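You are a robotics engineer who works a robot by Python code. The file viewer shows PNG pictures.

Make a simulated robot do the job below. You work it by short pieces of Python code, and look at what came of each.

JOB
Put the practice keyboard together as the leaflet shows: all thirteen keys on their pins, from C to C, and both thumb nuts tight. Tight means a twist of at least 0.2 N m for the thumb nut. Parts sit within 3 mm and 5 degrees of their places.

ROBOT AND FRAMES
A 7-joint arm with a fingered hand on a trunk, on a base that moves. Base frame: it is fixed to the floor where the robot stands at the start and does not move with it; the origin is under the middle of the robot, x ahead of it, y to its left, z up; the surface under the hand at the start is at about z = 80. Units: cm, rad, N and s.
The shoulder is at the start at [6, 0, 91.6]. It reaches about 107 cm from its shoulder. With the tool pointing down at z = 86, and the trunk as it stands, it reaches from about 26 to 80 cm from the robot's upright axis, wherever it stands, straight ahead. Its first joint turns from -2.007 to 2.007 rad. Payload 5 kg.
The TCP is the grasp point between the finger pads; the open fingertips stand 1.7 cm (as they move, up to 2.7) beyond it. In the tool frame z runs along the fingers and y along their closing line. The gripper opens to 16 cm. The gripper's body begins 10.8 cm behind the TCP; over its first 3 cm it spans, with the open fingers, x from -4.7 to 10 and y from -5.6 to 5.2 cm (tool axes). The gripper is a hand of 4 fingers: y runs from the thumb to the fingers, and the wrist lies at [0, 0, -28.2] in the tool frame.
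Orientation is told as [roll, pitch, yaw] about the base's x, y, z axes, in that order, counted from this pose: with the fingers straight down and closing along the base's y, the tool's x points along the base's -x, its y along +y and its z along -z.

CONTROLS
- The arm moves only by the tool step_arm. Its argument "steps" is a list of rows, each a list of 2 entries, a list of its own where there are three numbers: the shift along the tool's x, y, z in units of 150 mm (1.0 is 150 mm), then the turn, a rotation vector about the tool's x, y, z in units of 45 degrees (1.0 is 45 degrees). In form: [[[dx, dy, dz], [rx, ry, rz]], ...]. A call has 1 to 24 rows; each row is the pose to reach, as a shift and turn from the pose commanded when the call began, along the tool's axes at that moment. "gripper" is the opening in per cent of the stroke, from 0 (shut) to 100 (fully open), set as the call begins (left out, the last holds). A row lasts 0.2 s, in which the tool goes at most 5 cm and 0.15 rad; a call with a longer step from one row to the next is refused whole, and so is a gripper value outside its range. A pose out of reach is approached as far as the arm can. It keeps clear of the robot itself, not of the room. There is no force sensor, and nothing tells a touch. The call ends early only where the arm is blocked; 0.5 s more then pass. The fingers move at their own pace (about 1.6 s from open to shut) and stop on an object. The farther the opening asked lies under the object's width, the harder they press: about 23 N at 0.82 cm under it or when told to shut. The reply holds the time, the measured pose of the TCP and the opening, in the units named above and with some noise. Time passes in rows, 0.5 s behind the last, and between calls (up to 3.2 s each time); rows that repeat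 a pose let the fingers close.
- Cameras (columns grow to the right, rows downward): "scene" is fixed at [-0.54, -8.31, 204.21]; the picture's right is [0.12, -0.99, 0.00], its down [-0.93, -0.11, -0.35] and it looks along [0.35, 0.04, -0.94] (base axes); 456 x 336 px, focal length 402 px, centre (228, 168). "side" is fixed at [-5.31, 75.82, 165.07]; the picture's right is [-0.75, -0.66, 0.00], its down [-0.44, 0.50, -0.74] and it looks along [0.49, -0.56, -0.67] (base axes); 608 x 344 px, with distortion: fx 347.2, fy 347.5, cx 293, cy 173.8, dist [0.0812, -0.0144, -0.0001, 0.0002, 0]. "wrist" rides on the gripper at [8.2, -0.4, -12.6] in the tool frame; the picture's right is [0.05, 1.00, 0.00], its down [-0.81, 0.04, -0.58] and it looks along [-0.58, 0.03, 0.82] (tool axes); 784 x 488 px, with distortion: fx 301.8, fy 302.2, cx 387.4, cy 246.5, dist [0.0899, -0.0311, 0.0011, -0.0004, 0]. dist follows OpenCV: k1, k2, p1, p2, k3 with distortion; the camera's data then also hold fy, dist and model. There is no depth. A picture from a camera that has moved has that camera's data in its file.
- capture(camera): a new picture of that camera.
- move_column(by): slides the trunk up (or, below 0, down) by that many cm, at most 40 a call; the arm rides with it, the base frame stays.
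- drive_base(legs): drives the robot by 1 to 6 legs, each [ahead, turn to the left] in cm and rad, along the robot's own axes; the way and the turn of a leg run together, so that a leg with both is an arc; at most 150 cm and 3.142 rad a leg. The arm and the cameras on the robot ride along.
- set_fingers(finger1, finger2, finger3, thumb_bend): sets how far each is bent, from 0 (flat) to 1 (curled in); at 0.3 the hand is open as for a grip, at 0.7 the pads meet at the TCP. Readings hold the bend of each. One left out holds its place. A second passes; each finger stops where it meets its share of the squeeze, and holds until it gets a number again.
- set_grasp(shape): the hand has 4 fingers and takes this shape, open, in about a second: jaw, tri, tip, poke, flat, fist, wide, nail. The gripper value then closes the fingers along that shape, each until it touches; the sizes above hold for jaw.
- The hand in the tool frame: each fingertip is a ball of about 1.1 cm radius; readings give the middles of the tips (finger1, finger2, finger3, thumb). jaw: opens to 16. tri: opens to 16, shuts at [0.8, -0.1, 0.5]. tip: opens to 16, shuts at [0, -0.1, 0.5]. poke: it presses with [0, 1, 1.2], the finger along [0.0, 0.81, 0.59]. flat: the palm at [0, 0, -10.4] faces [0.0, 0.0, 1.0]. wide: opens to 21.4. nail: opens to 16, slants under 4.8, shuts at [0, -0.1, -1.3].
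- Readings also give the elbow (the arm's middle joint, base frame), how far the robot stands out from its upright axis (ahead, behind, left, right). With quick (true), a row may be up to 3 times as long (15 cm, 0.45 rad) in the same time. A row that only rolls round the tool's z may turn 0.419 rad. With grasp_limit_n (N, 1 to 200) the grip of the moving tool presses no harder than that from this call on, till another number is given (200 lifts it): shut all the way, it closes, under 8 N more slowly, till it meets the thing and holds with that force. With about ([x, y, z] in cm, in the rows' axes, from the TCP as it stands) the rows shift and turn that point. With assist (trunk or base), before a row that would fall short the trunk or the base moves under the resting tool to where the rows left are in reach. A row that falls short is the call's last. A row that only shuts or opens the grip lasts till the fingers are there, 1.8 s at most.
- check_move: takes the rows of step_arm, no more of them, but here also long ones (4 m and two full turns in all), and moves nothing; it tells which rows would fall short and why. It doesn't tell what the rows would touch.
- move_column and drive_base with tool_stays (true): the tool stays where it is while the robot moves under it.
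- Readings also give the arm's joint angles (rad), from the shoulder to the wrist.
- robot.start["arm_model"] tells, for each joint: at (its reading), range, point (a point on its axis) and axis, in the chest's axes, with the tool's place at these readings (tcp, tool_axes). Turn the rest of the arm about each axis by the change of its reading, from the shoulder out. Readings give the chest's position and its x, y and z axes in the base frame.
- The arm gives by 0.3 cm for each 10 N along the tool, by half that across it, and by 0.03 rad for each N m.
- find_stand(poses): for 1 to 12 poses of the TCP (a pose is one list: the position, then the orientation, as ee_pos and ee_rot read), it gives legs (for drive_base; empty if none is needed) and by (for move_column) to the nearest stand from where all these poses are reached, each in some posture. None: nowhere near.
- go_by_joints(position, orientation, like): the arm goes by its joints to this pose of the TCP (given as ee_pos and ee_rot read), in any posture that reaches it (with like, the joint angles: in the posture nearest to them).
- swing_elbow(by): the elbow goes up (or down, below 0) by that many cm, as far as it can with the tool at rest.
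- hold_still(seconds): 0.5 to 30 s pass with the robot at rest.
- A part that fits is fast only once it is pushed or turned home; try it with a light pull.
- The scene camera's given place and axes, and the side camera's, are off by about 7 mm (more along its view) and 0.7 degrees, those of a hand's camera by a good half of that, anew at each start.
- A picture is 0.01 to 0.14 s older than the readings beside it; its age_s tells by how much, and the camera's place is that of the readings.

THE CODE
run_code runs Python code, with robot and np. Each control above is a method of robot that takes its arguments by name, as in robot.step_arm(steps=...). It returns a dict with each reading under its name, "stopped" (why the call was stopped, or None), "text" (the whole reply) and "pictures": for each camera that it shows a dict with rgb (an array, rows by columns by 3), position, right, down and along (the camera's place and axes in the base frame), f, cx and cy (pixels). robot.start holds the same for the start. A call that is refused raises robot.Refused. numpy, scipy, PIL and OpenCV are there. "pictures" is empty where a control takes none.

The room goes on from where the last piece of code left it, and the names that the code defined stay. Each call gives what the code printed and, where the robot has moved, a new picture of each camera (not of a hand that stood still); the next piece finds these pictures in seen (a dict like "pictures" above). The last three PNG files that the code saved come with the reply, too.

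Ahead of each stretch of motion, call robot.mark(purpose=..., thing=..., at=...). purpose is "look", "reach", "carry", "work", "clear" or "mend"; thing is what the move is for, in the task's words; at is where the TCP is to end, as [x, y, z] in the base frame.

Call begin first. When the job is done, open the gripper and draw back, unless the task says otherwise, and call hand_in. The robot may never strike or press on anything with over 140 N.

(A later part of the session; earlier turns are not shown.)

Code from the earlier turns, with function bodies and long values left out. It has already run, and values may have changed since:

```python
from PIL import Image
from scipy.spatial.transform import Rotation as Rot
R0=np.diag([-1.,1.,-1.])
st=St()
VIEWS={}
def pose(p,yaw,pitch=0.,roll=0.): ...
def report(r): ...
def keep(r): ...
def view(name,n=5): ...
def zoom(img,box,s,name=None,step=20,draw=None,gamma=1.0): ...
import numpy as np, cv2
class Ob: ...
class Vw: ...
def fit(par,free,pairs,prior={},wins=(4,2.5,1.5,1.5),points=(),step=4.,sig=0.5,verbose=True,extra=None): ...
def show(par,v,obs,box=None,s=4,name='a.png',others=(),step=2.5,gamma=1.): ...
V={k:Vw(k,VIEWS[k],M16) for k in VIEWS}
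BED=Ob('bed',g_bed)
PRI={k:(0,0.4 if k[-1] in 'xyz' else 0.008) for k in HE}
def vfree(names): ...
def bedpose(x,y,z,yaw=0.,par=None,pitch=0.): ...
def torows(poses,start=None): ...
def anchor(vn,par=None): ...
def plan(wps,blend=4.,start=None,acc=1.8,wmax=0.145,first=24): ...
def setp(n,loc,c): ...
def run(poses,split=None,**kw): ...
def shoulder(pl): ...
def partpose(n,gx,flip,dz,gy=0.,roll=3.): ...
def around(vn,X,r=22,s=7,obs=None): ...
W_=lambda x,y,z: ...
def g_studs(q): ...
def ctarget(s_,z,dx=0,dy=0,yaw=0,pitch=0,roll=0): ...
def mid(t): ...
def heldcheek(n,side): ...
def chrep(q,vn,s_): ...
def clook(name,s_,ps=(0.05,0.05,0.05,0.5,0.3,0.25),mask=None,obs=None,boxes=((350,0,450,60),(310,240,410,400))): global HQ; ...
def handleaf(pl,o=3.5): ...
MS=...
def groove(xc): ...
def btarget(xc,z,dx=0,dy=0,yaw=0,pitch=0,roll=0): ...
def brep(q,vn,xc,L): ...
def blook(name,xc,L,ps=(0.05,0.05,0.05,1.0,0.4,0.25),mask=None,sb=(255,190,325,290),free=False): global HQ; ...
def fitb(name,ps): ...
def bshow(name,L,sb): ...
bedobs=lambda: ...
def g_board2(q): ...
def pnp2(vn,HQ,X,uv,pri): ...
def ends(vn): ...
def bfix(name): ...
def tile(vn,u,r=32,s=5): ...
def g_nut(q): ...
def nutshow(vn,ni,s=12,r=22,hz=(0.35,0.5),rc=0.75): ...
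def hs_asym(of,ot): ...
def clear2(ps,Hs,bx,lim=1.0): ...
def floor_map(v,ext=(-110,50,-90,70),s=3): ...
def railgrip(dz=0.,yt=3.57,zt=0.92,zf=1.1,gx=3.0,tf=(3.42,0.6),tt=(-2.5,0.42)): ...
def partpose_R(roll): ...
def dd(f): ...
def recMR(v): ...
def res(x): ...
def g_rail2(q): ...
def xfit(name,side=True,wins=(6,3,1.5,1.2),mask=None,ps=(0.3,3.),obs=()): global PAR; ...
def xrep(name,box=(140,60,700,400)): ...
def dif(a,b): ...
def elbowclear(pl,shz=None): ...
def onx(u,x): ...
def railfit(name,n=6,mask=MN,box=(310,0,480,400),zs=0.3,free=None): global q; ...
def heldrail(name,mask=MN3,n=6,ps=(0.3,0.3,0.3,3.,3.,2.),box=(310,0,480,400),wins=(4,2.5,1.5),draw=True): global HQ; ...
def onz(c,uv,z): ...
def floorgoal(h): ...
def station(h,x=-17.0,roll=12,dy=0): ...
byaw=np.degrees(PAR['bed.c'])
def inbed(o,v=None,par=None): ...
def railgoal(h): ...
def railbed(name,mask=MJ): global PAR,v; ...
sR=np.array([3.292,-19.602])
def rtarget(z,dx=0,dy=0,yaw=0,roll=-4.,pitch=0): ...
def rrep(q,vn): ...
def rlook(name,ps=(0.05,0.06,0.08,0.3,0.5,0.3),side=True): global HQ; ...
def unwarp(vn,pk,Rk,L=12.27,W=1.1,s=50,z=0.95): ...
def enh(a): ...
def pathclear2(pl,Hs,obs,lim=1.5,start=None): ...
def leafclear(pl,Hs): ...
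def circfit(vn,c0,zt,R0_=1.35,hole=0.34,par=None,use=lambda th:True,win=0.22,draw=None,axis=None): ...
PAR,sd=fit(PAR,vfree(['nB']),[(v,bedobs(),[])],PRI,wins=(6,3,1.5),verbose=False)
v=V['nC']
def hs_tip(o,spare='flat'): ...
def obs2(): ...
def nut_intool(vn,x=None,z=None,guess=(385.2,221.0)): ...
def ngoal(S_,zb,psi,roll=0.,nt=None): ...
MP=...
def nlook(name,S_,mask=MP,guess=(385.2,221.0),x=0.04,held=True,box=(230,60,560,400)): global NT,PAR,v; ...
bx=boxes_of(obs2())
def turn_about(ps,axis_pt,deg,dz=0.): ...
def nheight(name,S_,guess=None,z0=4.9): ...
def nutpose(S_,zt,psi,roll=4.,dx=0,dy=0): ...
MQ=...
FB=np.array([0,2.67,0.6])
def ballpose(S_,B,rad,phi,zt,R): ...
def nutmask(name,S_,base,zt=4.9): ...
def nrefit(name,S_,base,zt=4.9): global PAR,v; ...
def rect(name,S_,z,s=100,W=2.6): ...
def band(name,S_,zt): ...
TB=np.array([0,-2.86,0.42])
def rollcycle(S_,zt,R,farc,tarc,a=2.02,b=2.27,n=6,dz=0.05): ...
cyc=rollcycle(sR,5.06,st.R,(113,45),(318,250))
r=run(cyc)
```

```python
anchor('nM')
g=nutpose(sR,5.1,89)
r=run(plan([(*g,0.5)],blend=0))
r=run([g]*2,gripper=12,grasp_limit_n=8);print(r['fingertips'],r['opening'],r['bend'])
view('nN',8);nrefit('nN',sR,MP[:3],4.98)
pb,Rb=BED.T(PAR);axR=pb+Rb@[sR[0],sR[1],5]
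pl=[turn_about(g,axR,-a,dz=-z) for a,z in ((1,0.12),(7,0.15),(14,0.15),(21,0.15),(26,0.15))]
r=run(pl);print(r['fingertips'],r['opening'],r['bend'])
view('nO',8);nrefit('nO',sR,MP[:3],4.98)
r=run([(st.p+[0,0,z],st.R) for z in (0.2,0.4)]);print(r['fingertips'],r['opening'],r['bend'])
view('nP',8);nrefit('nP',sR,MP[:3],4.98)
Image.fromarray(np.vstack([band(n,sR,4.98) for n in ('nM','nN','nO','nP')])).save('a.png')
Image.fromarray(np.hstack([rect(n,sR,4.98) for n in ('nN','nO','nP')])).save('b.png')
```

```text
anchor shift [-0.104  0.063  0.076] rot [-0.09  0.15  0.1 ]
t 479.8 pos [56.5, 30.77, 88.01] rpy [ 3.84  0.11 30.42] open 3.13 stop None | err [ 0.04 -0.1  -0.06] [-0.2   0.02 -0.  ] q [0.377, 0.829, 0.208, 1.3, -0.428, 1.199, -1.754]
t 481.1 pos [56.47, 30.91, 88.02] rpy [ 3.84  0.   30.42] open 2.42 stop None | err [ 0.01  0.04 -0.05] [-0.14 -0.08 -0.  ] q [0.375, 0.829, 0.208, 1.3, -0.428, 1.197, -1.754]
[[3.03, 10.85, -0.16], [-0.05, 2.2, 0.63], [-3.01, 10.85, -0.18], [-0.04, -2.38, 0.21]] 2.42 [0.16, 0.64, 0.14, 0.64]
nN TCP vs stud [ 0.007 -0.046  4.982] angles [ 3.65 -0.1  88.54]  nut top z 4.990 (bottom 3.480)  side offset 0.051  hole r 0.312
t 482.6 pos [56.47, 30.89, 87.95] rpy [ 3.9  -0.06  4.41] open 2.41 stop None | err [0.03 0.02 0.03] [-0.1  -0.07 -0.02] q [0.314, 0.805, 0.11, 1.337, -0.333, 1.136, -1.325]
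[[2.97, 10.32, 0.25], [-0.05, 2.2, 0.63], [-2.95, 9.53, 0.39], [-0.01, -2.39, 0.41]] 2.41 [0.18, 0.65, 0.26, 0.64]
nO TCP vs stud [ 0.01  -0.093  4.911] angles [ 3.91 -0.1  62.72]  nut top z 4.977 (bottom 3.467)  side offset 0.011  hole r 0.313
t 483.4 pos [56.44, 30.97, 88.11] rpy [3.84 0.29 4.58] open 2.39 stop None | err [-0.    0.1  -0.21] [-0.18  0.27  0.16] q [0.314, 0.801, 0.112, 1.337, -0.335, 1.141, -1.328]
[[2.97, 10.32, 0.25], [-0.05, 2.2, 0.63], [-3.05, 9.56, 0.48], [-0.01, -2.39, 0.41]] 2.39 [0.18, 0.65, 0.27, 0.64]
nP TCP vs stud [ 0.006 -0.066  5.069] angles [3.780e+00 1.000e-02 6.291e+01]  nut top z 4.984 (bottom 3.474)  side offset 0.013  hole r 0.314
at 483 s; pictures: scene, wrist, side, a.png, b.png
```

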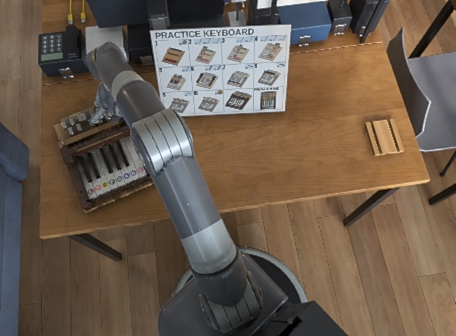

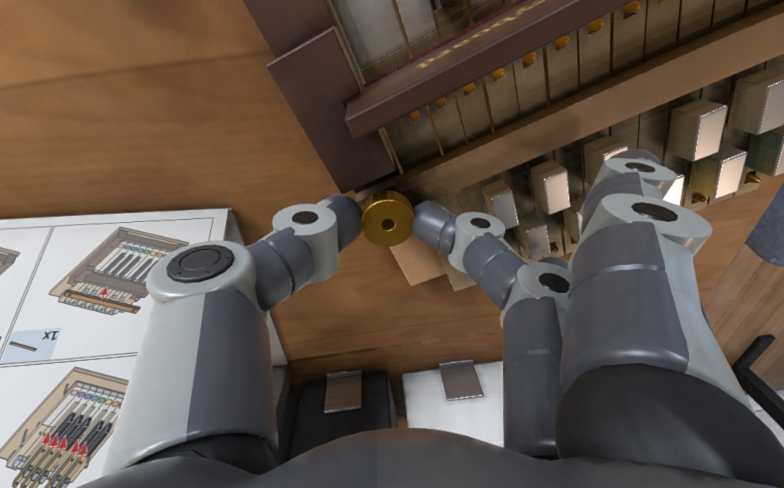

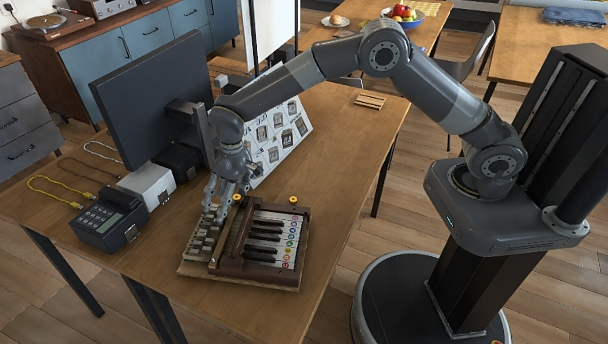

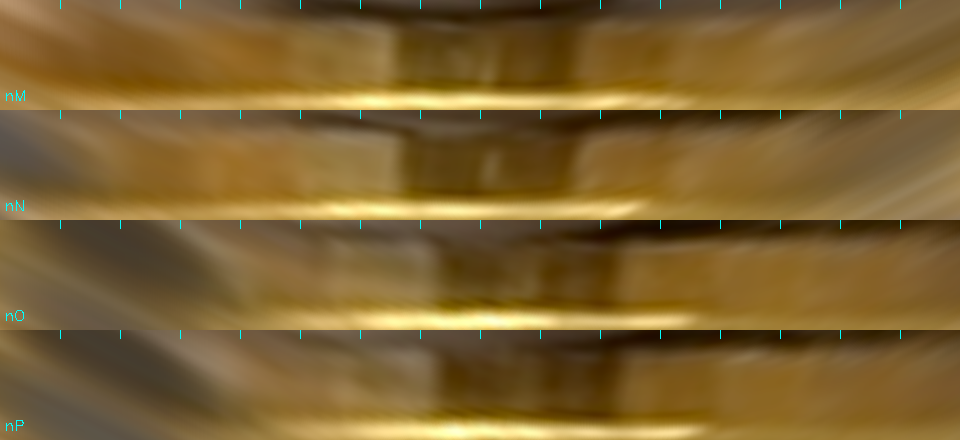

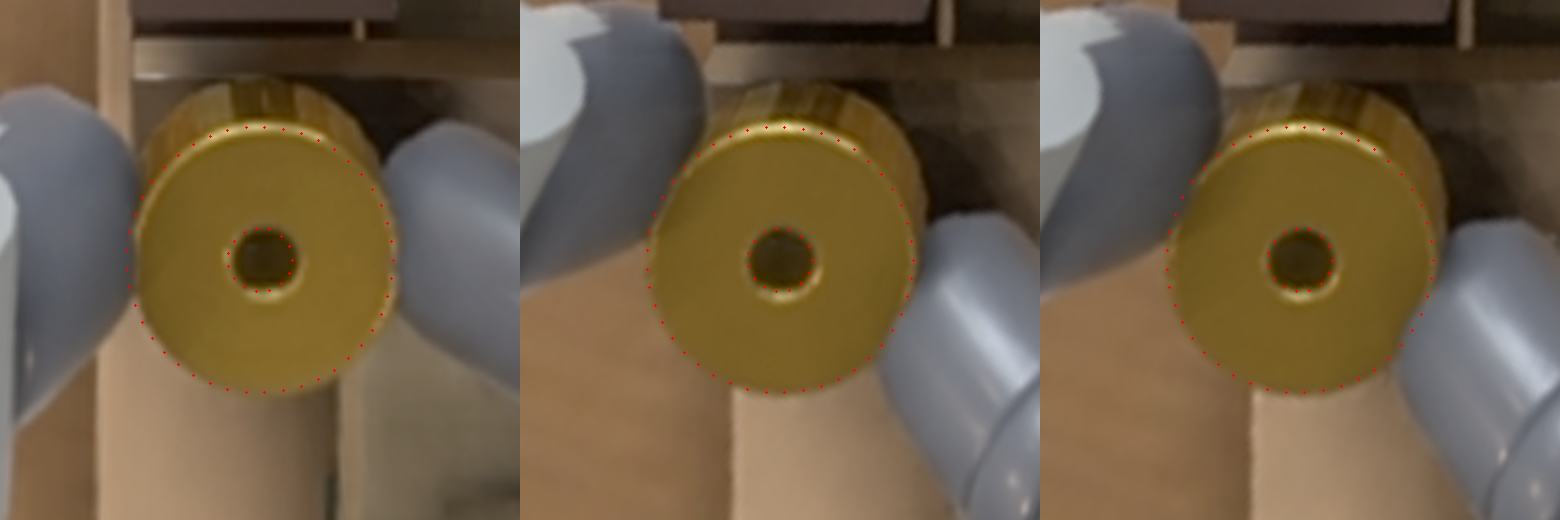

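```python
def toppose(S_,zt,psi):
    return pose(bedpose(S_[0],S_[1],zt)[0],psi+byaw-90)
for psi in (86,45,0,-45,-86):
    ps=toppose(sR,6.1,psi);print(psi,clear2(ps,hs_tip(-0.3,'drift'),bx,1.0),leafclear([ps],hs_tip(-0.3,'drift')),leafclear([ps],hs_tip(-0.3,'flat')))
print(robot.check_move(steps=torows([toppose(sR,6.1,psi) for psi in (84,40,0,-40,-84)]))['text'].split('\n')[0])
g0=(st.p+[0,0,-0.1],st.R)
g=toppose(sR,7.5,84)
pl=[g0,g0,g0]+plan([(g0[0]+[0,0,1.2],g0[1],0.8),(*g,0.8)],blend=0.5,start=g0)
print(len(pl),pathclear2(pl,hs_tip(3.2,'both'),obs2(),0.5))
r=run(pl,gripper=20,grasp_limit_n=200)
r=run([g]*4,gripper=0,grasp_limit_n=10);print(r['fingertips'],r['opening'],r['bend'])
MT0=[[(112,488),(165,295),(170,250),(288,228),(292,198),(360,186),(400,195),(440,195),(490,205),(520,245),(575,245),(580,140),(700,150),(750,230),(745,320),(784,420),(784,488),(490,488),(485,310),(440,258),(385,245),(362,265),(362,290),(295,325),(292,488)],MS[2]]
view('nQ',8);V['nQ']=v=nutmask('nQ',sR,MT0,4.98)
PAR,sd=fit(PAR,vfree(['nQ']),[(v,obs2(),[])],PRI,wins=(4,2,1.5,1.2),step=2.0,verbose=False)
show(PAR,v,obs2(),(230,60,560,400),3,'a.png')
ph,Rh=v.hand(PAR);print((Rb.T@(ph-pb)-np.r_[sR,0]).round(3),np.degrees(Rot.from_matrix(Rb.T@Rh@R0).as_euler('xyz')).round(2)+[0,0,90])
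```

```text
86 {} 7.5 7.5
45 {'scR': (0.54, 'T')} 10.3 10.3
0 {'scR': (0.28, 'T'), 'sboard': (0.87, 'T')} 9.9 10.0
-45 {'scR': (0.54, 'T')} 3.2 2.1
-86 {} 2.4 -0.2
every row is in reach
10 {'scR': (0.3, 'T', 0)}
t 485.8 pos [56.67, 30.89, 90.42] rpy [-0.06  0.23 25.21] open 3.16 stop None | err [ 0.23 -0.01 -0.05] [-0.15  0.18 -0.22] q [0.312, 0.803, 0.152, 1.271, -0.476, 1.271, -1.653]
t 488.1 pos [56.68, 30.87, 90.42] rpy [-0.06  0.11 25.1 ] open 0.04 stop None | err [ 0.24 -0.03 -0.05] [-0.1   0.08 -0.33] q [0.312, 0.803, 0.152, 1.271, -0.476, 1.271, -1.651]
[[2.94, 10.78, -0.08], [0.0, 0.66, 0.59], [-2.99, 10.4, 0.05], [0.07, -1.14, 0.41]] 0.04 [0.16, 0.71, 0.17, 0.7]
[ 0.058 -0.105  7.43 ] [-4.000e-02 -2.000e-02  8.354e+01]
at 488 s; pictures: scene, wrist, side, a.png
```

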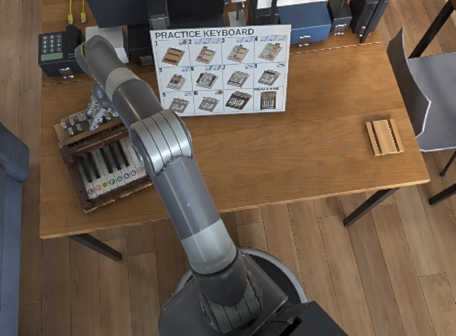

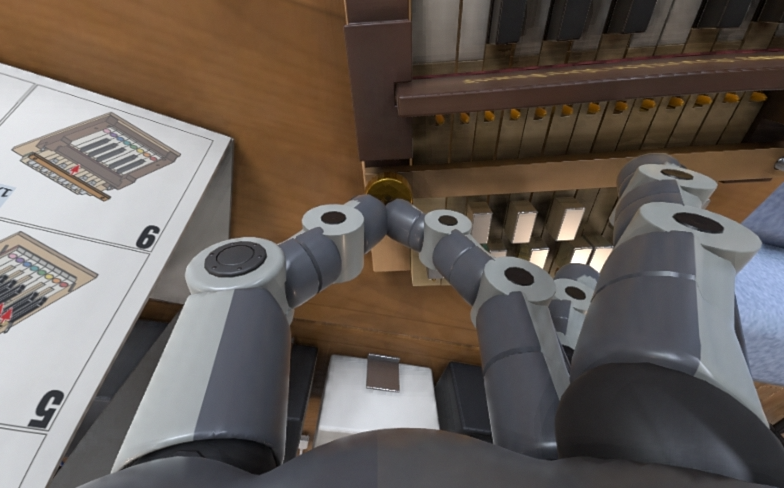

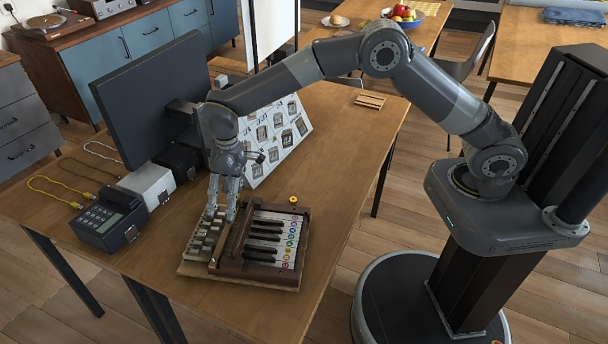

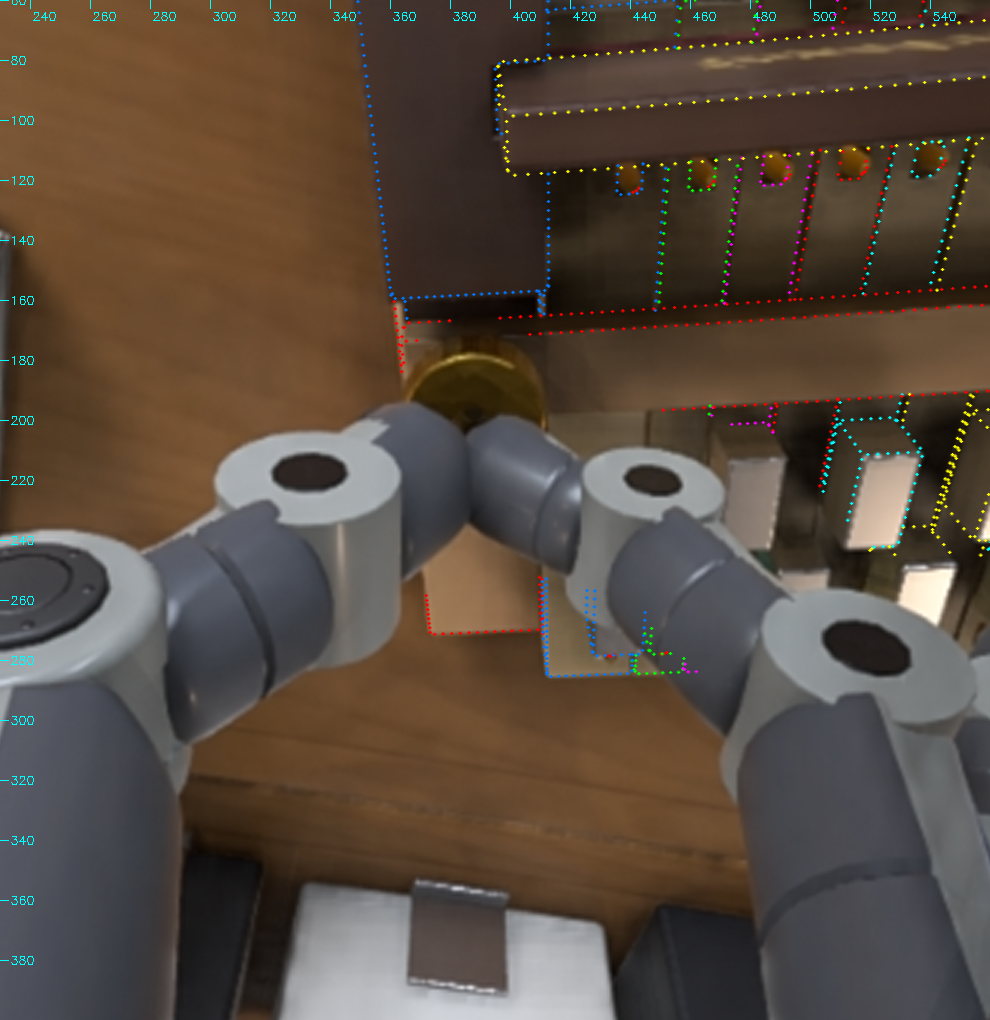

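```python
def hs_now(o):
    Hs=hs_tip(o,None);m=np.array([4.2,-10.8]);S_=[Hs]
    for k,fi in ((0,0),(2,2)):
        x,y,z=st.last['fingertips'][k];s=np.clip((y-9.6)/(12.45-9.6),0,1)
        ch=[np.array([y,z]),np.array([9.2,-2.25])*(1-s)+np.array([10.9,-3.7])*s,np.array([7.6,-5.9])*(1-s)+np.array([8.3,-6.6])*s,m];c=list(zip(ch,(1.2,1.2,1.35,1.45)))
        S_.append([(x,*(A_+(B_-A_)*s_),ra+(rb-ra)*s_,fi) for (A_,ra),(B_,rb) in zip(c[:-1],c[1:]) for s_ in np.linspace(0,1,6)])
    return np.vstack(S_)
print([(psi,leafclear([toppose(sR,7.0,psi)],hs_now(-0.3))) for psi in (-30,-40,-50,-56,-60,-70,-80)])
anchor('nQ')
AB=np.array([0,-0.15,0])
def topgoal(S_,zt,psi):
    p,R=toppose(S_,zt,psi);return (p-R@AB,R)
def run_about(seq,**kw):
    """seq: (down in cm, clockwise degrees) from the pose at the start, about the point AB"""
    rows=[[[0,0,float(d)/15],[0,0,float(a)/45]] for d,a in seq]
    r=robot.step_arm(steps=rows,about=AB.tolist(),**kw);keep(r)
    d,a=seq[-1];c=st.p+st.R@(AB+[0,0,d]);st.R=st.R@Rot.from_rotvec([0,0,np.radians(a)]).as_matrix();st.p=c-st.R@AB
    report(r)
    if r['stopped']: print(r['text'][:400]);raise RuntimeError(r['stopped'])
    return r
def tlook(name,S_,zt,mask=MT0,draw=True):
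    global PAR,v
    view(name,8);V[name]=v=nutmask(name,S_,mask,zt)
    PAR,sd=fit(PAR,vfree([name]),[(v,obs2(),[])],PRI,wins=(4,2,1.5,1.2),step=2.0,verbose=False)
    ph,Rh=v.hand(PAR);pb,Rb=BED.T(PAR)
    print(name,'axis point vs stud',(Rb.T@(ph+Rh@AB-pb)-np.r_[S_,0]).round(3),'commanded z %.3f'%(Rb.T@(st.p-pb))[2],'angles',np.degrees(Rot.from_matrix(Rb.T@Rh@R0).as_euler('xyz')).round(2)+[0,0,90],'med',np.round(np.median(np.abs(np.concatenate([r_[m['ww']>0] for m,r_ in zip(fit.M,fit.R)]))),2))
    if draw: show(PAR,v,obs2(),(230,60,560,400),3,'a.png')
g=topgoal(sR,6.06,84)
r=run([((st.p+g[0])/2,g[1]),g,g]);print(r['fingertips'])
tlook('nR',sR,4.98)
```

```text
[(-30, np.float64(5.3)), (-40, np.float64(3.6)), (-50, np.float64(2.2)), (-56, np.float64(1.5)), (-60, np.float64(1.3)), (-70, np.float64(1.8)), (-80, np.float64(2.1))]
anchor shift [ 0.104 -0.059 -0.07 ] rot [-0.03 -0.04 -0.46]
t 488.9 pos [56.54, 30.98, 89.93] rpy [-0.29 -0.17 25.55] open 0.04 stop None | err [ 0.17 -0.06  0.9 ] [-0.18 -0.28  0.13] q [0.307, 0.81, 0.15, 1.276, -0.478, 1.251, -1.646]
[[3.01, 9.52, 0.44], [0.0, 0.66, 0.59], [-2.99, 10.81, -0.15], [0.07, -1.14, 0.41]]
nR axis point vs stud [-5.000e-03 -1.540e-01  6.902e+00] commanded z 6.060 angles [-0.22 -0.41 84.04] med 0.37
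at 489 s; pictures: scene, wrist, side, a.png
```

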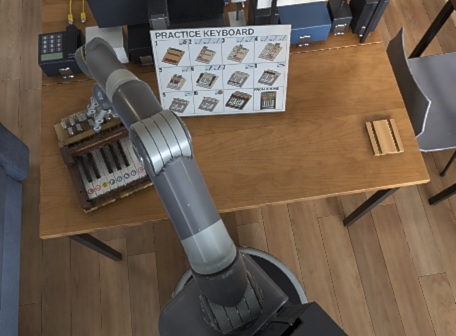

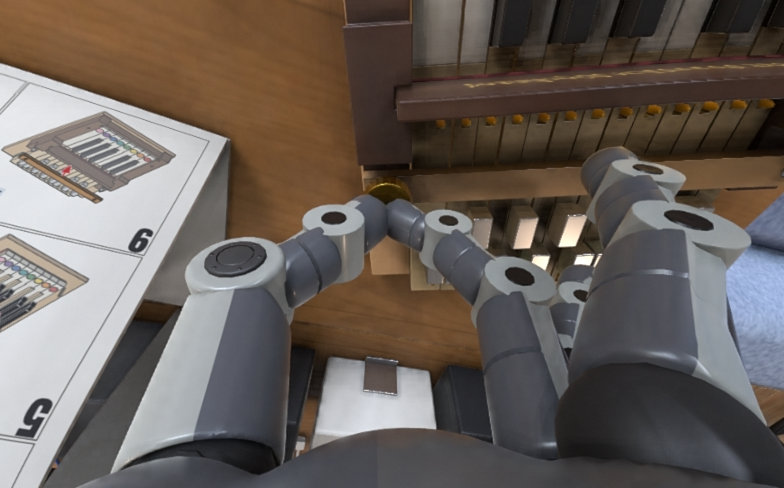

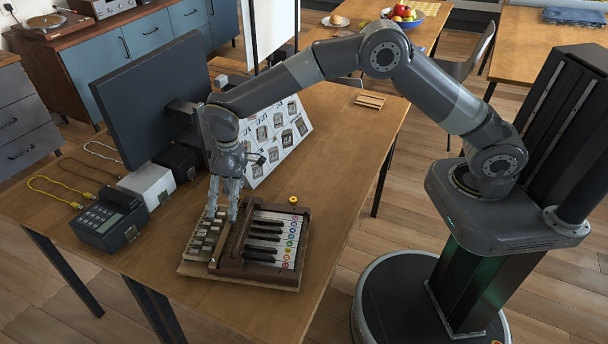

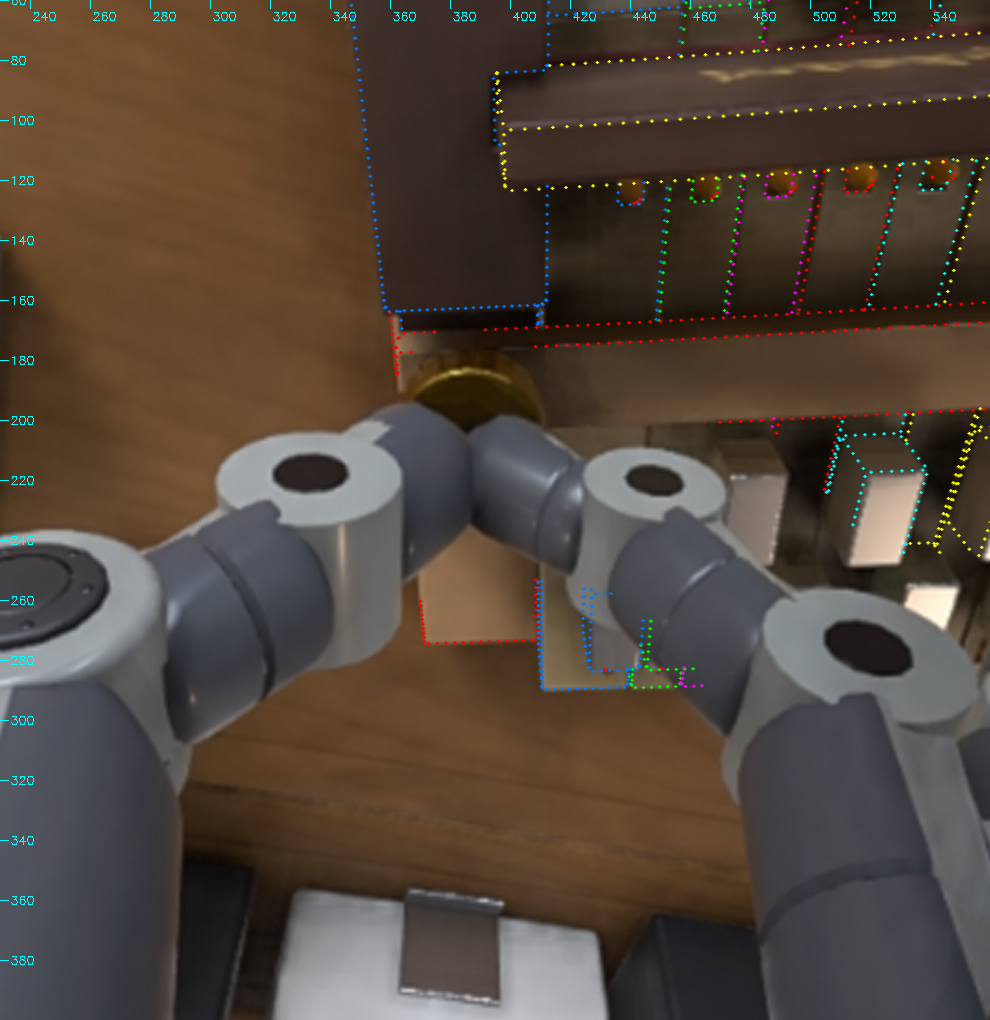

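```python
up=[8,26,48,70,92,114,128]
seq=[(-0.3,0)]+[(-0.3,a) for a in up]
try:
    r=run_about(seq);print(r['fingertips'],r['bend'])
    tlook('nS',sR,4.95)
    Image.fromarray(VIEWS['nS']['rgb']).save('b.png')
except robot.Refused as e: print('refused',e)
```

```text
t 491.1 pos [56.52, 30.81, 89.81] rpy [  -0.29    0.17 -102.22] open 0.04 stop None | err [-0.06 -0.06  0.48] [0.23 0.24 0.36] q [0.024, 0.831, -0.332, 1.272, -0.075, 1.279, 0.328]
[[3.01, 9.52, 0.44], [0.0, 0.66, 0.59], [-2.99, 10.81, -0.15], [0.07, -1.14, 0.41]] [0.27, 0.71, 0.15, 0.7]
nS axis point vs stud [-0.069  0.04   6.875] commanded z 6.360 angles [ -0.12  -0.14 -43.63] med 0.43
at 491 s; pictures: scene, wrist, side, a.png, b.png
```

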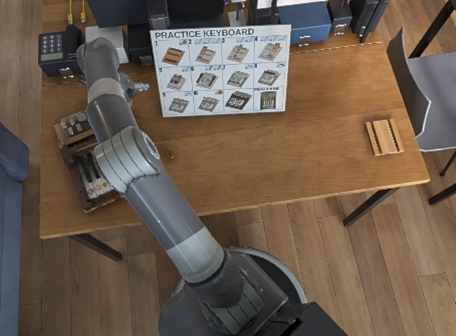

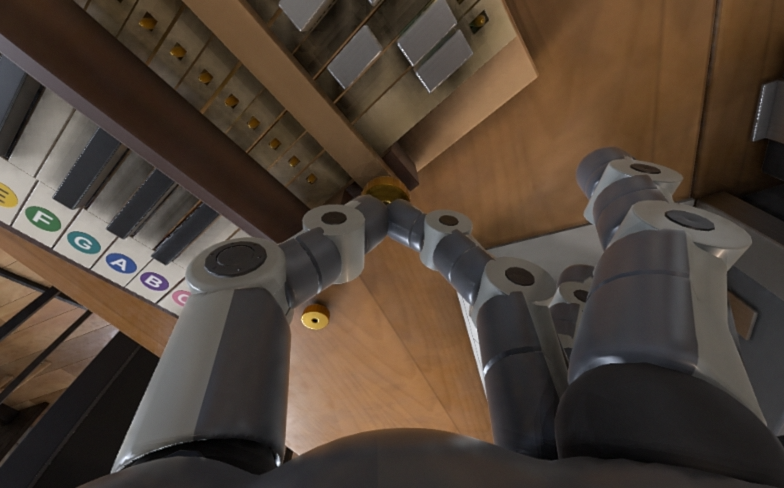

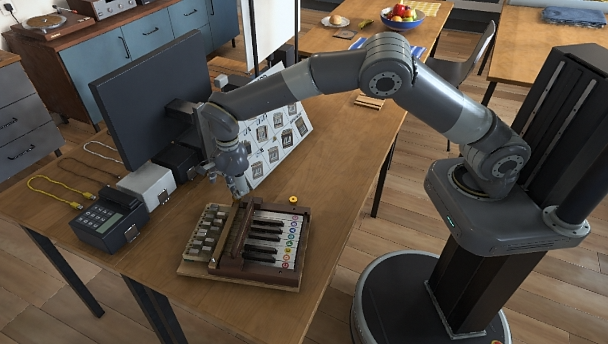

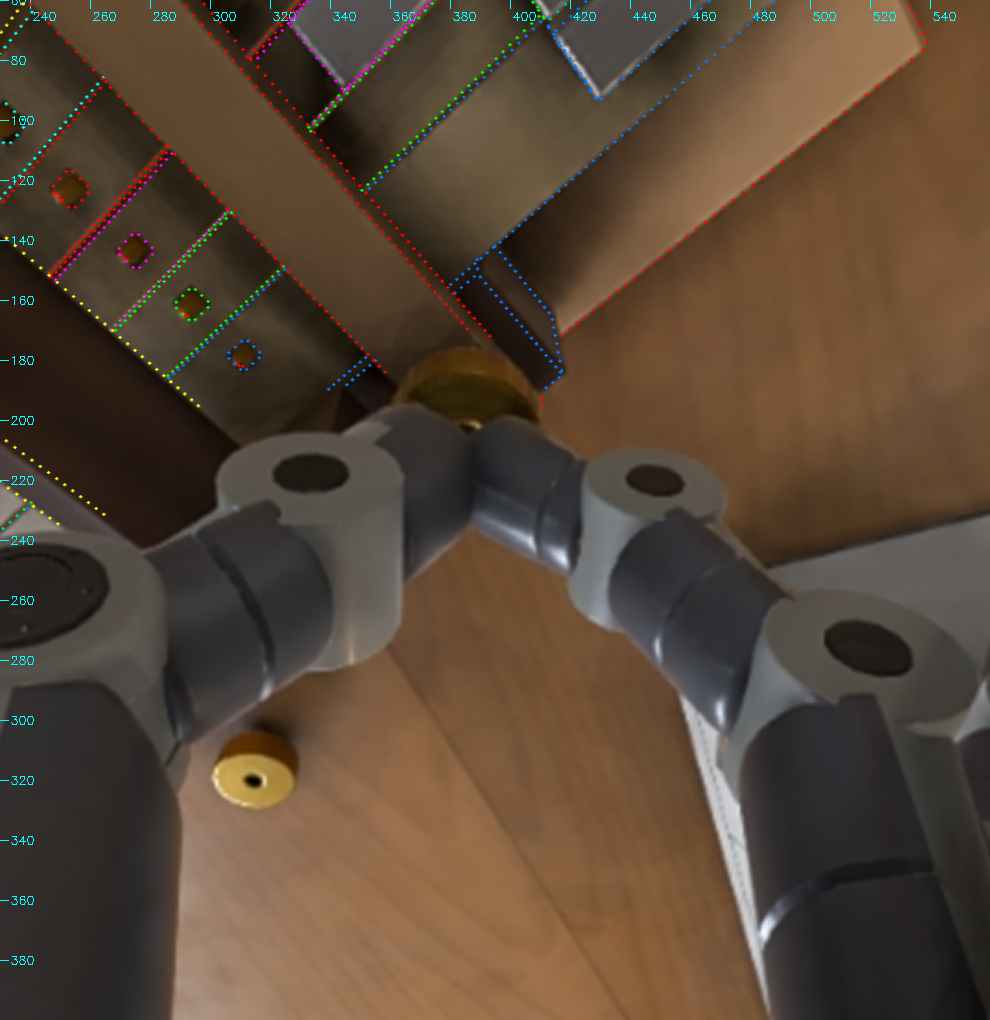

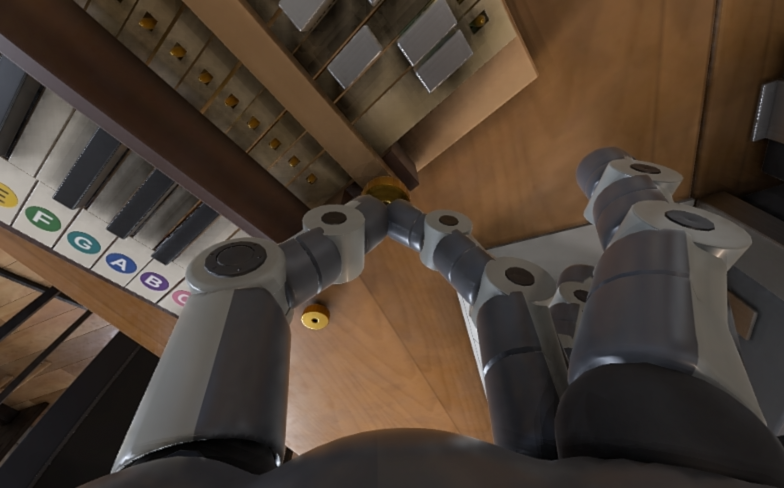

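```python
def spin_cycle(sweep=128,lift=0.9,deeper=0.04):
    n=int(np.ceil(sweep/23.5));back=[sweep*(k+1)/n for k in range(n)]
    fw=np.r_[8,8+(sweep-16)*np.arange(1,n)/(n-1),sweep] if (sweep-16)/(n-1)<23.9 else np.r_[8,8+(sweep-8)*np.arange(1,n+1)/n]
    seq=[(-lift*0.6,0),(-lift,0)]+[(-lift,-a) for a in back]+[(-lift*0.45,-sweep),(deeper,-sweep)]+[(deeper,-sweep+a) for a in fw]
    return run_about(seq)
def axz(name):
    ph,Rh=V[name].hand(PAR);pb,Rb=BED.T(PAR);return (Rb.T@(ph+Rh@AB-pb))
for k in (1,2):
    r=spin_cycle();tlook('nS%d'%k,sR,4.9,draw=(k==2))
print(r['fingertips'])
Image.fromarray(np.hstack([zoom(VIEWS[n]['rgb'],(350,160,425,220),7,None,10,gamma=0.6) for n in ('nS','nS1','nS2')])).save('b.png')
```

```text
t 494.8 pos [56.59, 30.81, 89.74] rpy [  -0.4     0.29 -101.7 ] open 0.04 stop None | err [ 0.01 -0.06  0.45] [0.36 0.33 0.87] q [0.031, 0.827, -0.321, 1.276, -0.08, 1.274, 0.325]
nS1 axis point vs stud [-0.074  0.037  6.812] commanded z 6.320 angles [-1.700e-01 -1.000e-02 -4.261e+01] med 0.41
t 498.5 pos [56.62, 30.81, 89.7] rpy [  -0.4     0.29 -101.64] open 0.04 stop None | err [ 0.04 -0.06  0.45] [0.36 0.33 0.93] q [0.021, 0.836, -0.34, 1.274, -0.061, 1.274, 0.312]
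nS2 axis point vs stud [-0.042  0.018  6.774] commanded z 6.280 angles [ -0.36  -0.08 -42.92] med 0.41
[[3.01, 9.52, 0.44], [0.0, 0.66, 0.59], [-2.99, 10.81, -0.15], [0.02, -1.07, 0.38]]
at 498 s; pictures: scene, wrist, side, a.png, b.png
```

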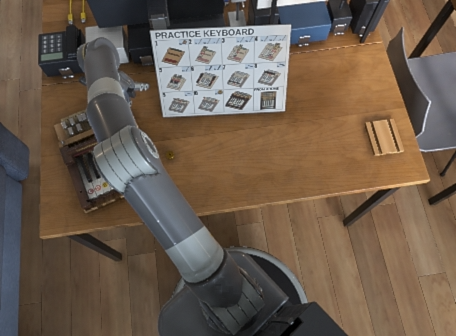

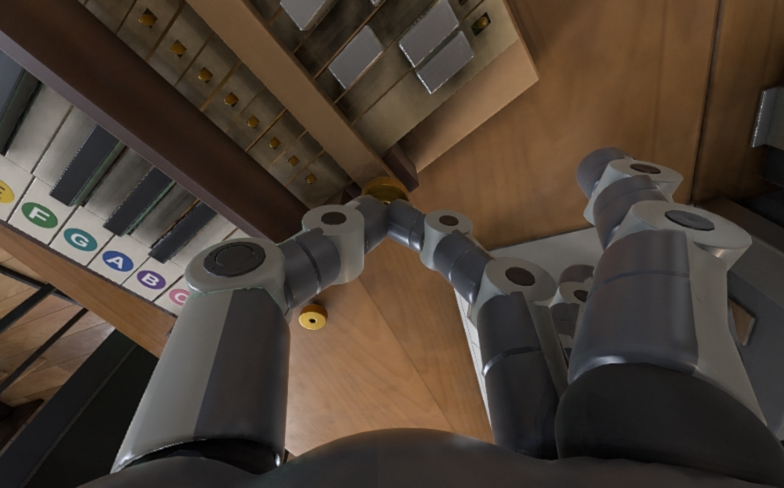

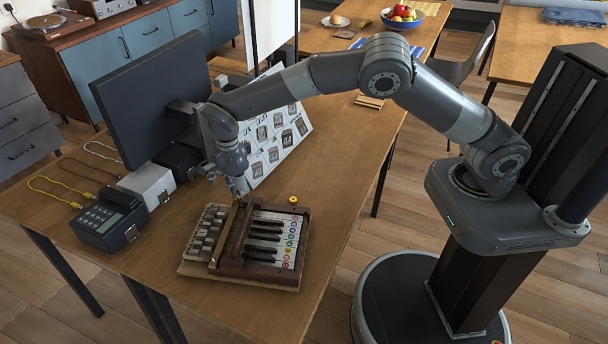

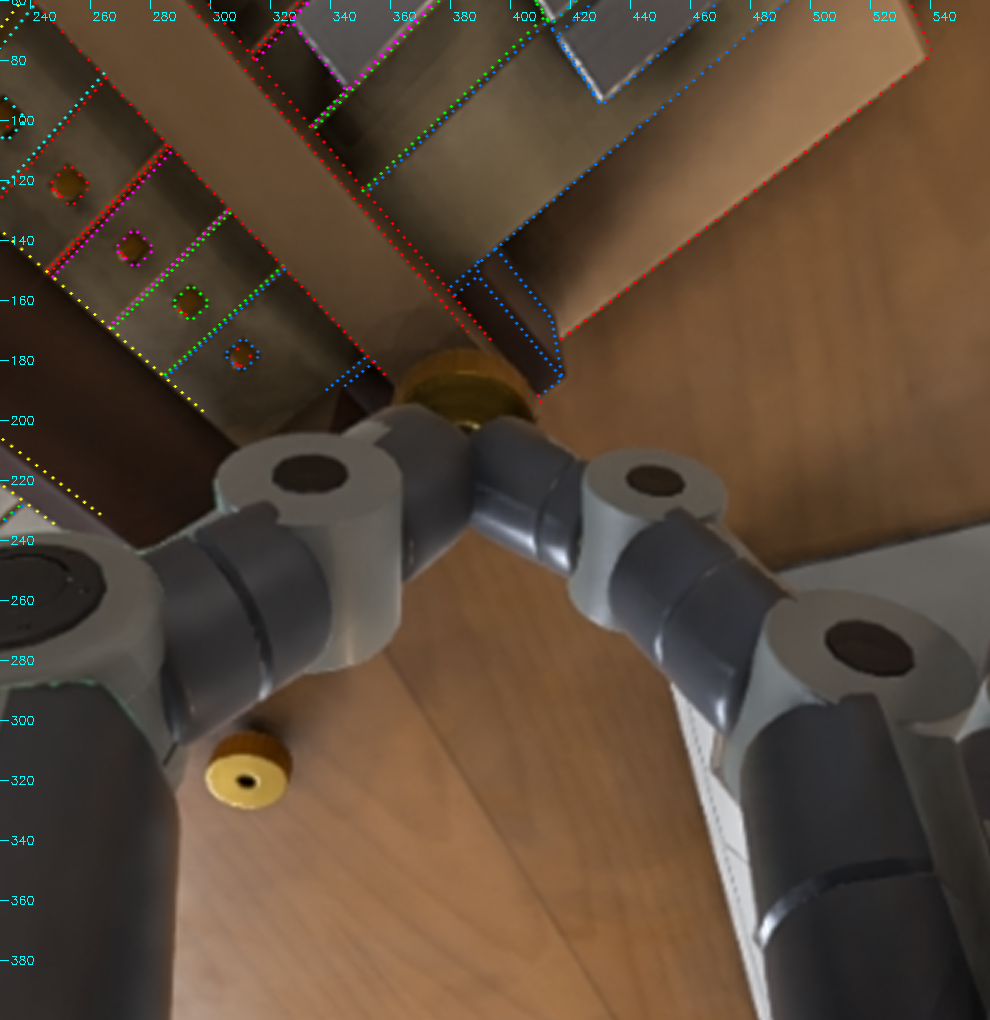

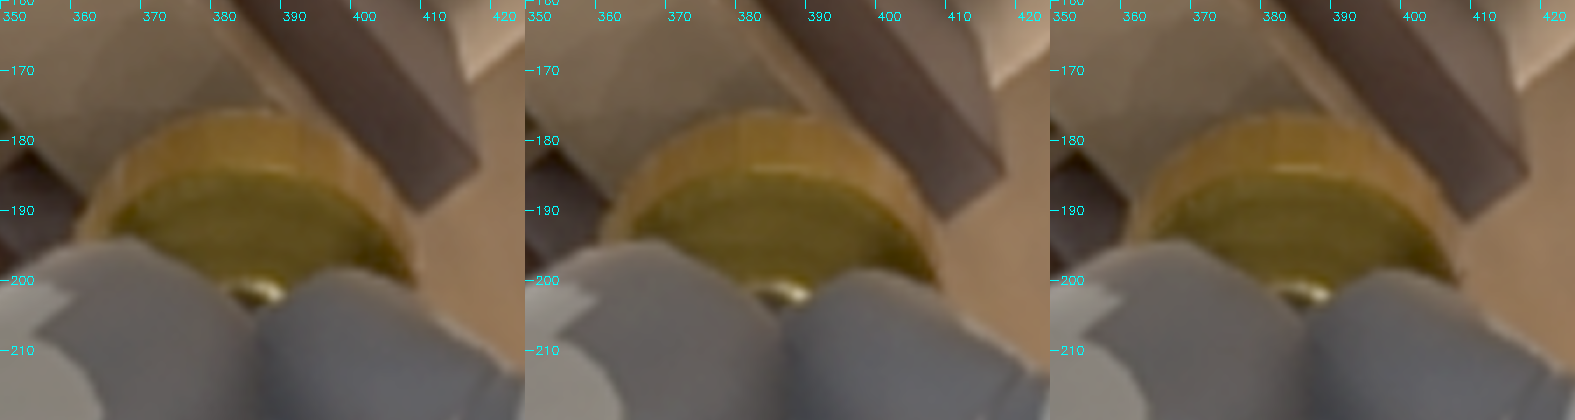

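```python
zs=[6.875,6.812,6.774]
for k in range(3,11):
    pb,Rb=BED.T(PAR);zc=(Rb.T@(st.p-pb))[2]
    r=spin_cycle(deeper=float(np.clip(zc-(zs[-1]-0.05-0.5),0,0.08)));tlook('nS%d'%k,sR,zs[-1]-1.92,draw=False);zs.append(axz('nS%d'%k)[2])
    if zs[-3]-zs[-1]<0.04 or zs[-1]<6.49: break
print(np.round(zs,3),r['fingertips'])
show(PAR,v,obs2(),(230,60,560,400),3,'a.png')
```

```text
t 502.2 pos [56.51, 30.86, 89.72] rpy [  -0.46    0.23 -102.22] open 0.04 stop None | err [-0.07 -0.01  0.52] [0.32 0.4  0.36] q [0.026, 0.836, -0.333, 1.272, -0.066, 1.274, 0.323]
nS3 axis point vs stud [-0.01   0.017  6.74 ] commanded z 6.224 angles [ -0.47  -0.06 -42.96] med 0.44
t 505.9 pos [56.49, 30.77, 89.71] rpy [   0.      0.34 -102.1 ] open 0.04 stop None | err [-0.09 -0.1   0.55] [ 0.34 -0.07  0.47] q [0.012, 0.834, -0.351, 1.283, -0.052, 1.265, 0.318]
nS4 axis point vs stud [-0.101  0.013  6.7  ] commanded z 6.190 angles [ -0.12  -0.1  -42.77] med 0.42
t 509.6 pos [56.61, 30.88, 89.67] rpy [  -0.46    0.   -101.81] open 0.04 stop None | err [0.03 0.01 0.55] [0.1  0.45 0.76] q [0.023, 0.84, -0.339, 1.271, -0.066, 1.278, 0.316]
nS5 axis point vs stud [-1.100e-02 -3.000e-03  6.664e+00] commanded z 6.150 angles [ -0.43  -0.2  -42.65] med 0.43
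t 513.3 pos [56.58, 30.89, 89.63] rpy [  -0.34   -0.11 -101.93] open 0.04 stop None | err [-0.    0.02  0.54] [-0.04  0.36  0.64] q [0.007, 0.841, -0.361, 1.271, -0.052, 1.281, 0.307]
nS6 axis point vs stud [-0.044  0.031  6.638] commanded z 6.114 angles [ -0.29  -0.09 -42.77] med 0.44
t 517.0 pos [56.54, 30.7, 89.47] rpy [  -0.34    0.23 -102.1 ] open 0.04 stop None | err [-0.04 -0.17  0.41] [0.3  0.29 0.47] q [0.017, 0.838, -0.347, 1.272, -0.058, 1.276, 0.316]
nS7 axis point vs stud [-0.017  0.028  6.591] commanded z 6.088 angles [ -0.34  -0.06 -42.91] med 0.41
t 520.7 pos [56.56, 30.67, 89.43] rpy [  -0.23    0.   -101.93] open 0.04 stop None | err [-0.02 -0.2   0.42] [0.05 0.22 0.64] q [0.005, 0.845, -0.368, 1.271, -0.042, 1.279, 0.302]
nS8 axis point vs stud [-0.015  0.008  6.563] commanded z 6.041 angles [ -0.35  -0.09 -43.2 ] med 0.44
t 524.6 pos [56.57, 30.7, 89.43] rpy [  -0.23   -0.11 -101.93] open 0.04 stop None | err [-0.01 -0.17  0.44] [-0.06  0.25  0.64] q [0.012, 0.843, -0.354, 1.269, -0.056, 1.278, 0.311]
nS9 axis point vs stud [0.013 0.023 6.567] commanded z 6.013 angles [ -0.3   -0.34 -43.45] med 0.43
[6.875 6.812 6.774 6.74  6.7   6.664 6.638 6.591 6.563 6.567] [[3.08, 10.6, -0.12], [0.0, 0.66, 0.59], [-2.99, 11.29, -0.49], [0.0, -1.16, 0.49]]
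at 525 s; pictures: scene, wrist, side, a.png
```

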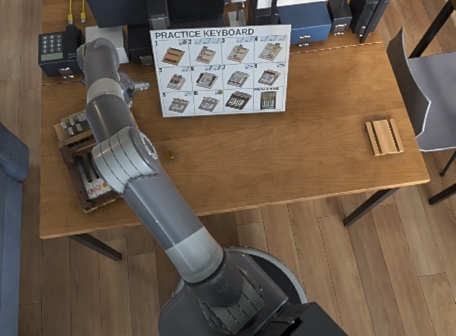

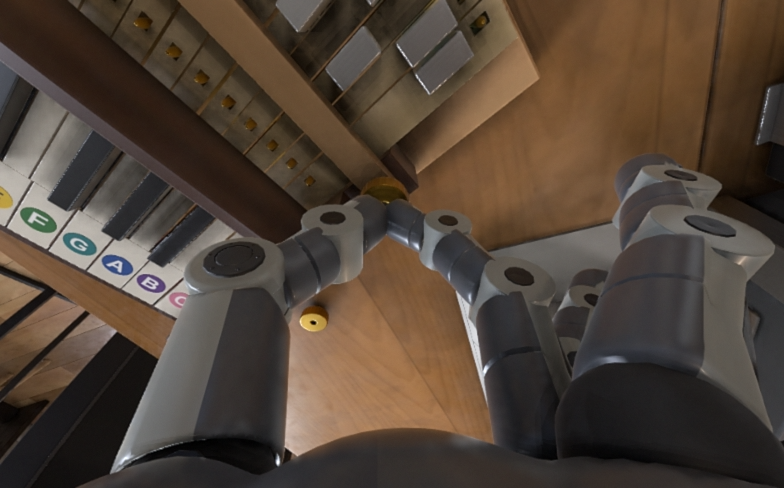

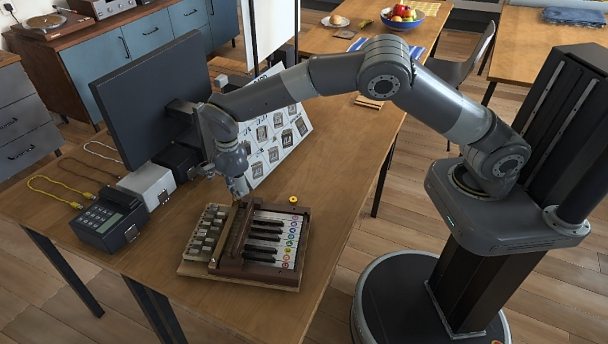

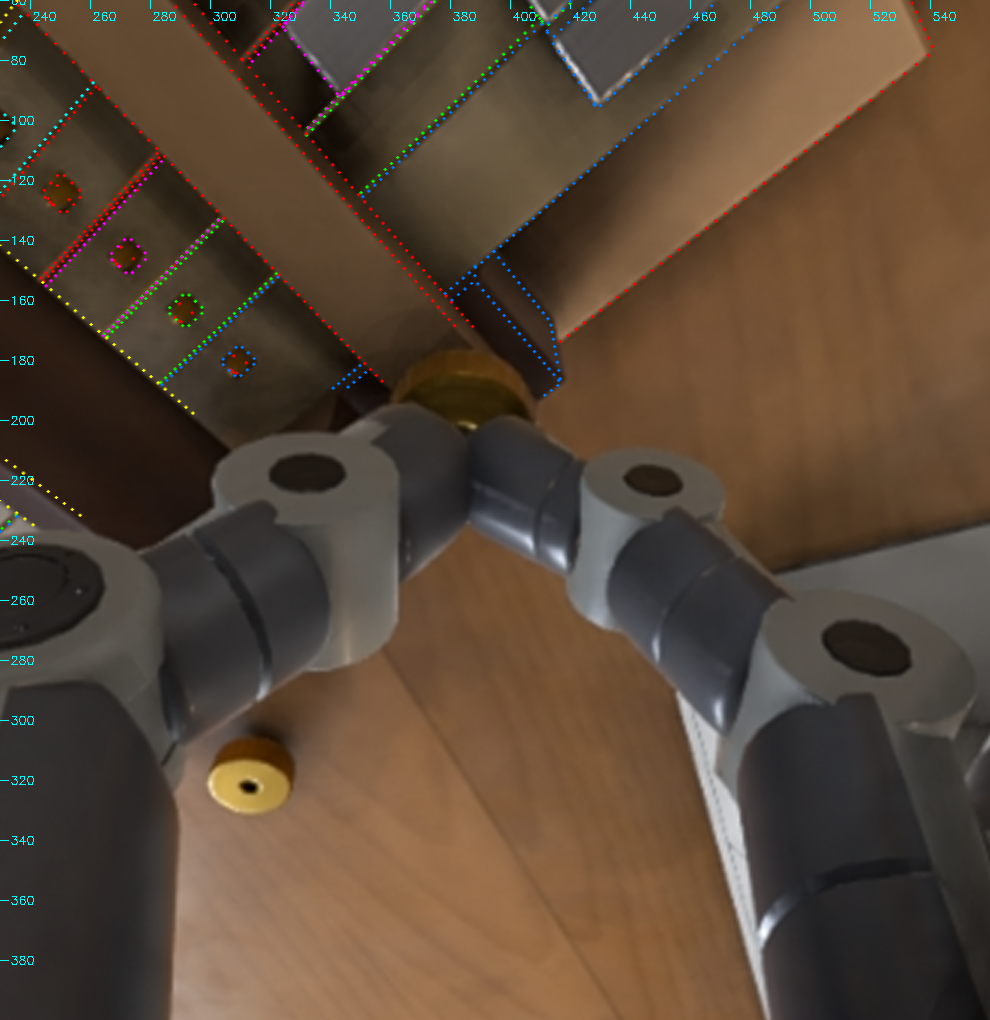

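```python
def band2(name,S_,zt,c0=46,ch=False):
    v=V[name];c=v.cam(PAR);pb,Rb=BED.T(PAR)
    th=np.radians(np.linspace(c0+80,c0-80,960));zs_=np.linspace(zt-1.3,zt+0.1,70);T,Z=np.meshgrid(th,zs_)
    uv=c.proj(np.c_[S_[0]+1.33*np.cos(T.ravel()),S_[1]+1.33*np.sin(T.ravel()),Z.ravel()]@Rb.T+pb).reshape(*T.shape,2).astype(np.float32)
    g=cv2.remap(VIEWS[name]['rgb'].astype(np.float32).mean(2),uv[...,0],uv[...,1],cv2.INTER_CUBIC)
    m=g[20:55].mean(0);hp=m-cv2.GaussianBlur(m[None],(0,0),40)[0]
    D=abs(np.gradient(cv2.GaussianBlur(m[None],(0,0),4)[0]));w=np.hanning(960);ph=np.sum(D*w*np.exp(1j*24*th))/np.sum(D*w)
    im=np.clip(128+(g-cv2.GaussianBlur(m[None],(0,0),60))*9,0,255).astype(np.uint8);im=np.dstack([im]*3).copy()
    cv2.putText(im,'%s %.1f (%.2f)'%(name,np.degrees(np.angle(ph))/24%15,abs(ph)),(4,60),0,0.5,(0,255,255),1);return im
names=['nS']+['nS%d'%k for k in range(1,10)]
Image.fromarray(np.vstack([band2(n,sR,z-1.92) for n,z in zip(names,zs)])).save('a.png')
for l in st.log[-10:]: print(l['time'],l['opening'],l['bend'],l['fingertips'])
Image.fromarray(np.hstack([zoom(VIEWS[n]['rgb'],(340,160,430,230),6,None,10,gamma=0.6) for n in ('nS7','nS8','nS9')])).save('b.png')
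```

```text
491.1 0.04 [0.27, 0.71, 0.15, 0.7] [[3.01, 9.52, 0.44], [0.0, 0.66, 0.59], [-2.99, 10.81, -0.15], [0.07, -1.14, 0.41]]
494.8 0.04 [0.27, 0.71, 0.15, 0.71] [[3.01, 9.52, 0.44], [0.0, 0.66, 0.59], [-2.99, 10.81, -0.15], [0.02, -1.07, 0.38]]
498.5 0.04 [0.27, 0.71, 0.15, 0.71] [[3.01, 9.52, 0.44], [0.0, 0.66, 0.59], [-2.99, 10.81, -0.15], [0.02, -1.07, 0.38]]
502.2 0.04 [0.27, 0.71, 0.15, 0.71] [[3.01, 9.52, 0.44], [0.0, 0.66, 0.59], [-2.99, 10.81, -0.15], [0.02, -1.07, 0.38]]
505.9 0.04 [0.27, 0.71, 0.15, 0.71] [[3.01, 9.52, 0.44], [0.0, 0.66, 0.59], [-2.99, 10.81, -0.15], [0.02, -1.07, 0.38]]
509.6 0.04 [0.27, 0.71, 0.15, 0.71] [[3.01, 9.52, 0.44], [0.0, 0.66, 0.59], [-2.99, 10.81, -0.15], [0.02, -1.07, 0.38]]
513.3 0.04 [0.27, 0.71, 0.15, 0.71] [[3.01, 9.52, 0.44], [0.0, 0.66, 0.59], [-2.99, 10.81, -0.15], [0.02, -1.07, 0.38]]
517.0 0.04 [0.27, 0.71, 0.15, 0.71] [[3.01, 9.52, 0.44], [0.0, 0.66, 0.59], [-2.99, 10.81, -0.15], [0.02, -1.07, 0.38]]
520.7 0.04 [0.27, 0.71, 0.15, 0.71] [[3.01, 9.52, 0.44], [0.0, 0.66, 0.59], [-2.99, 10.81, -0.15], [0.02, -1.07, 0.38]]
524.6 0.04 [0.18, 0.71, 0.11, 0.71] [[3.08, 10.6, -0.12], [0.0, 0.66, 0.59], [-2.99, 11.29, -0.49], [0.0, -1.16, 0.49]]
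at 525 s; pictures: a.png, b.png
```

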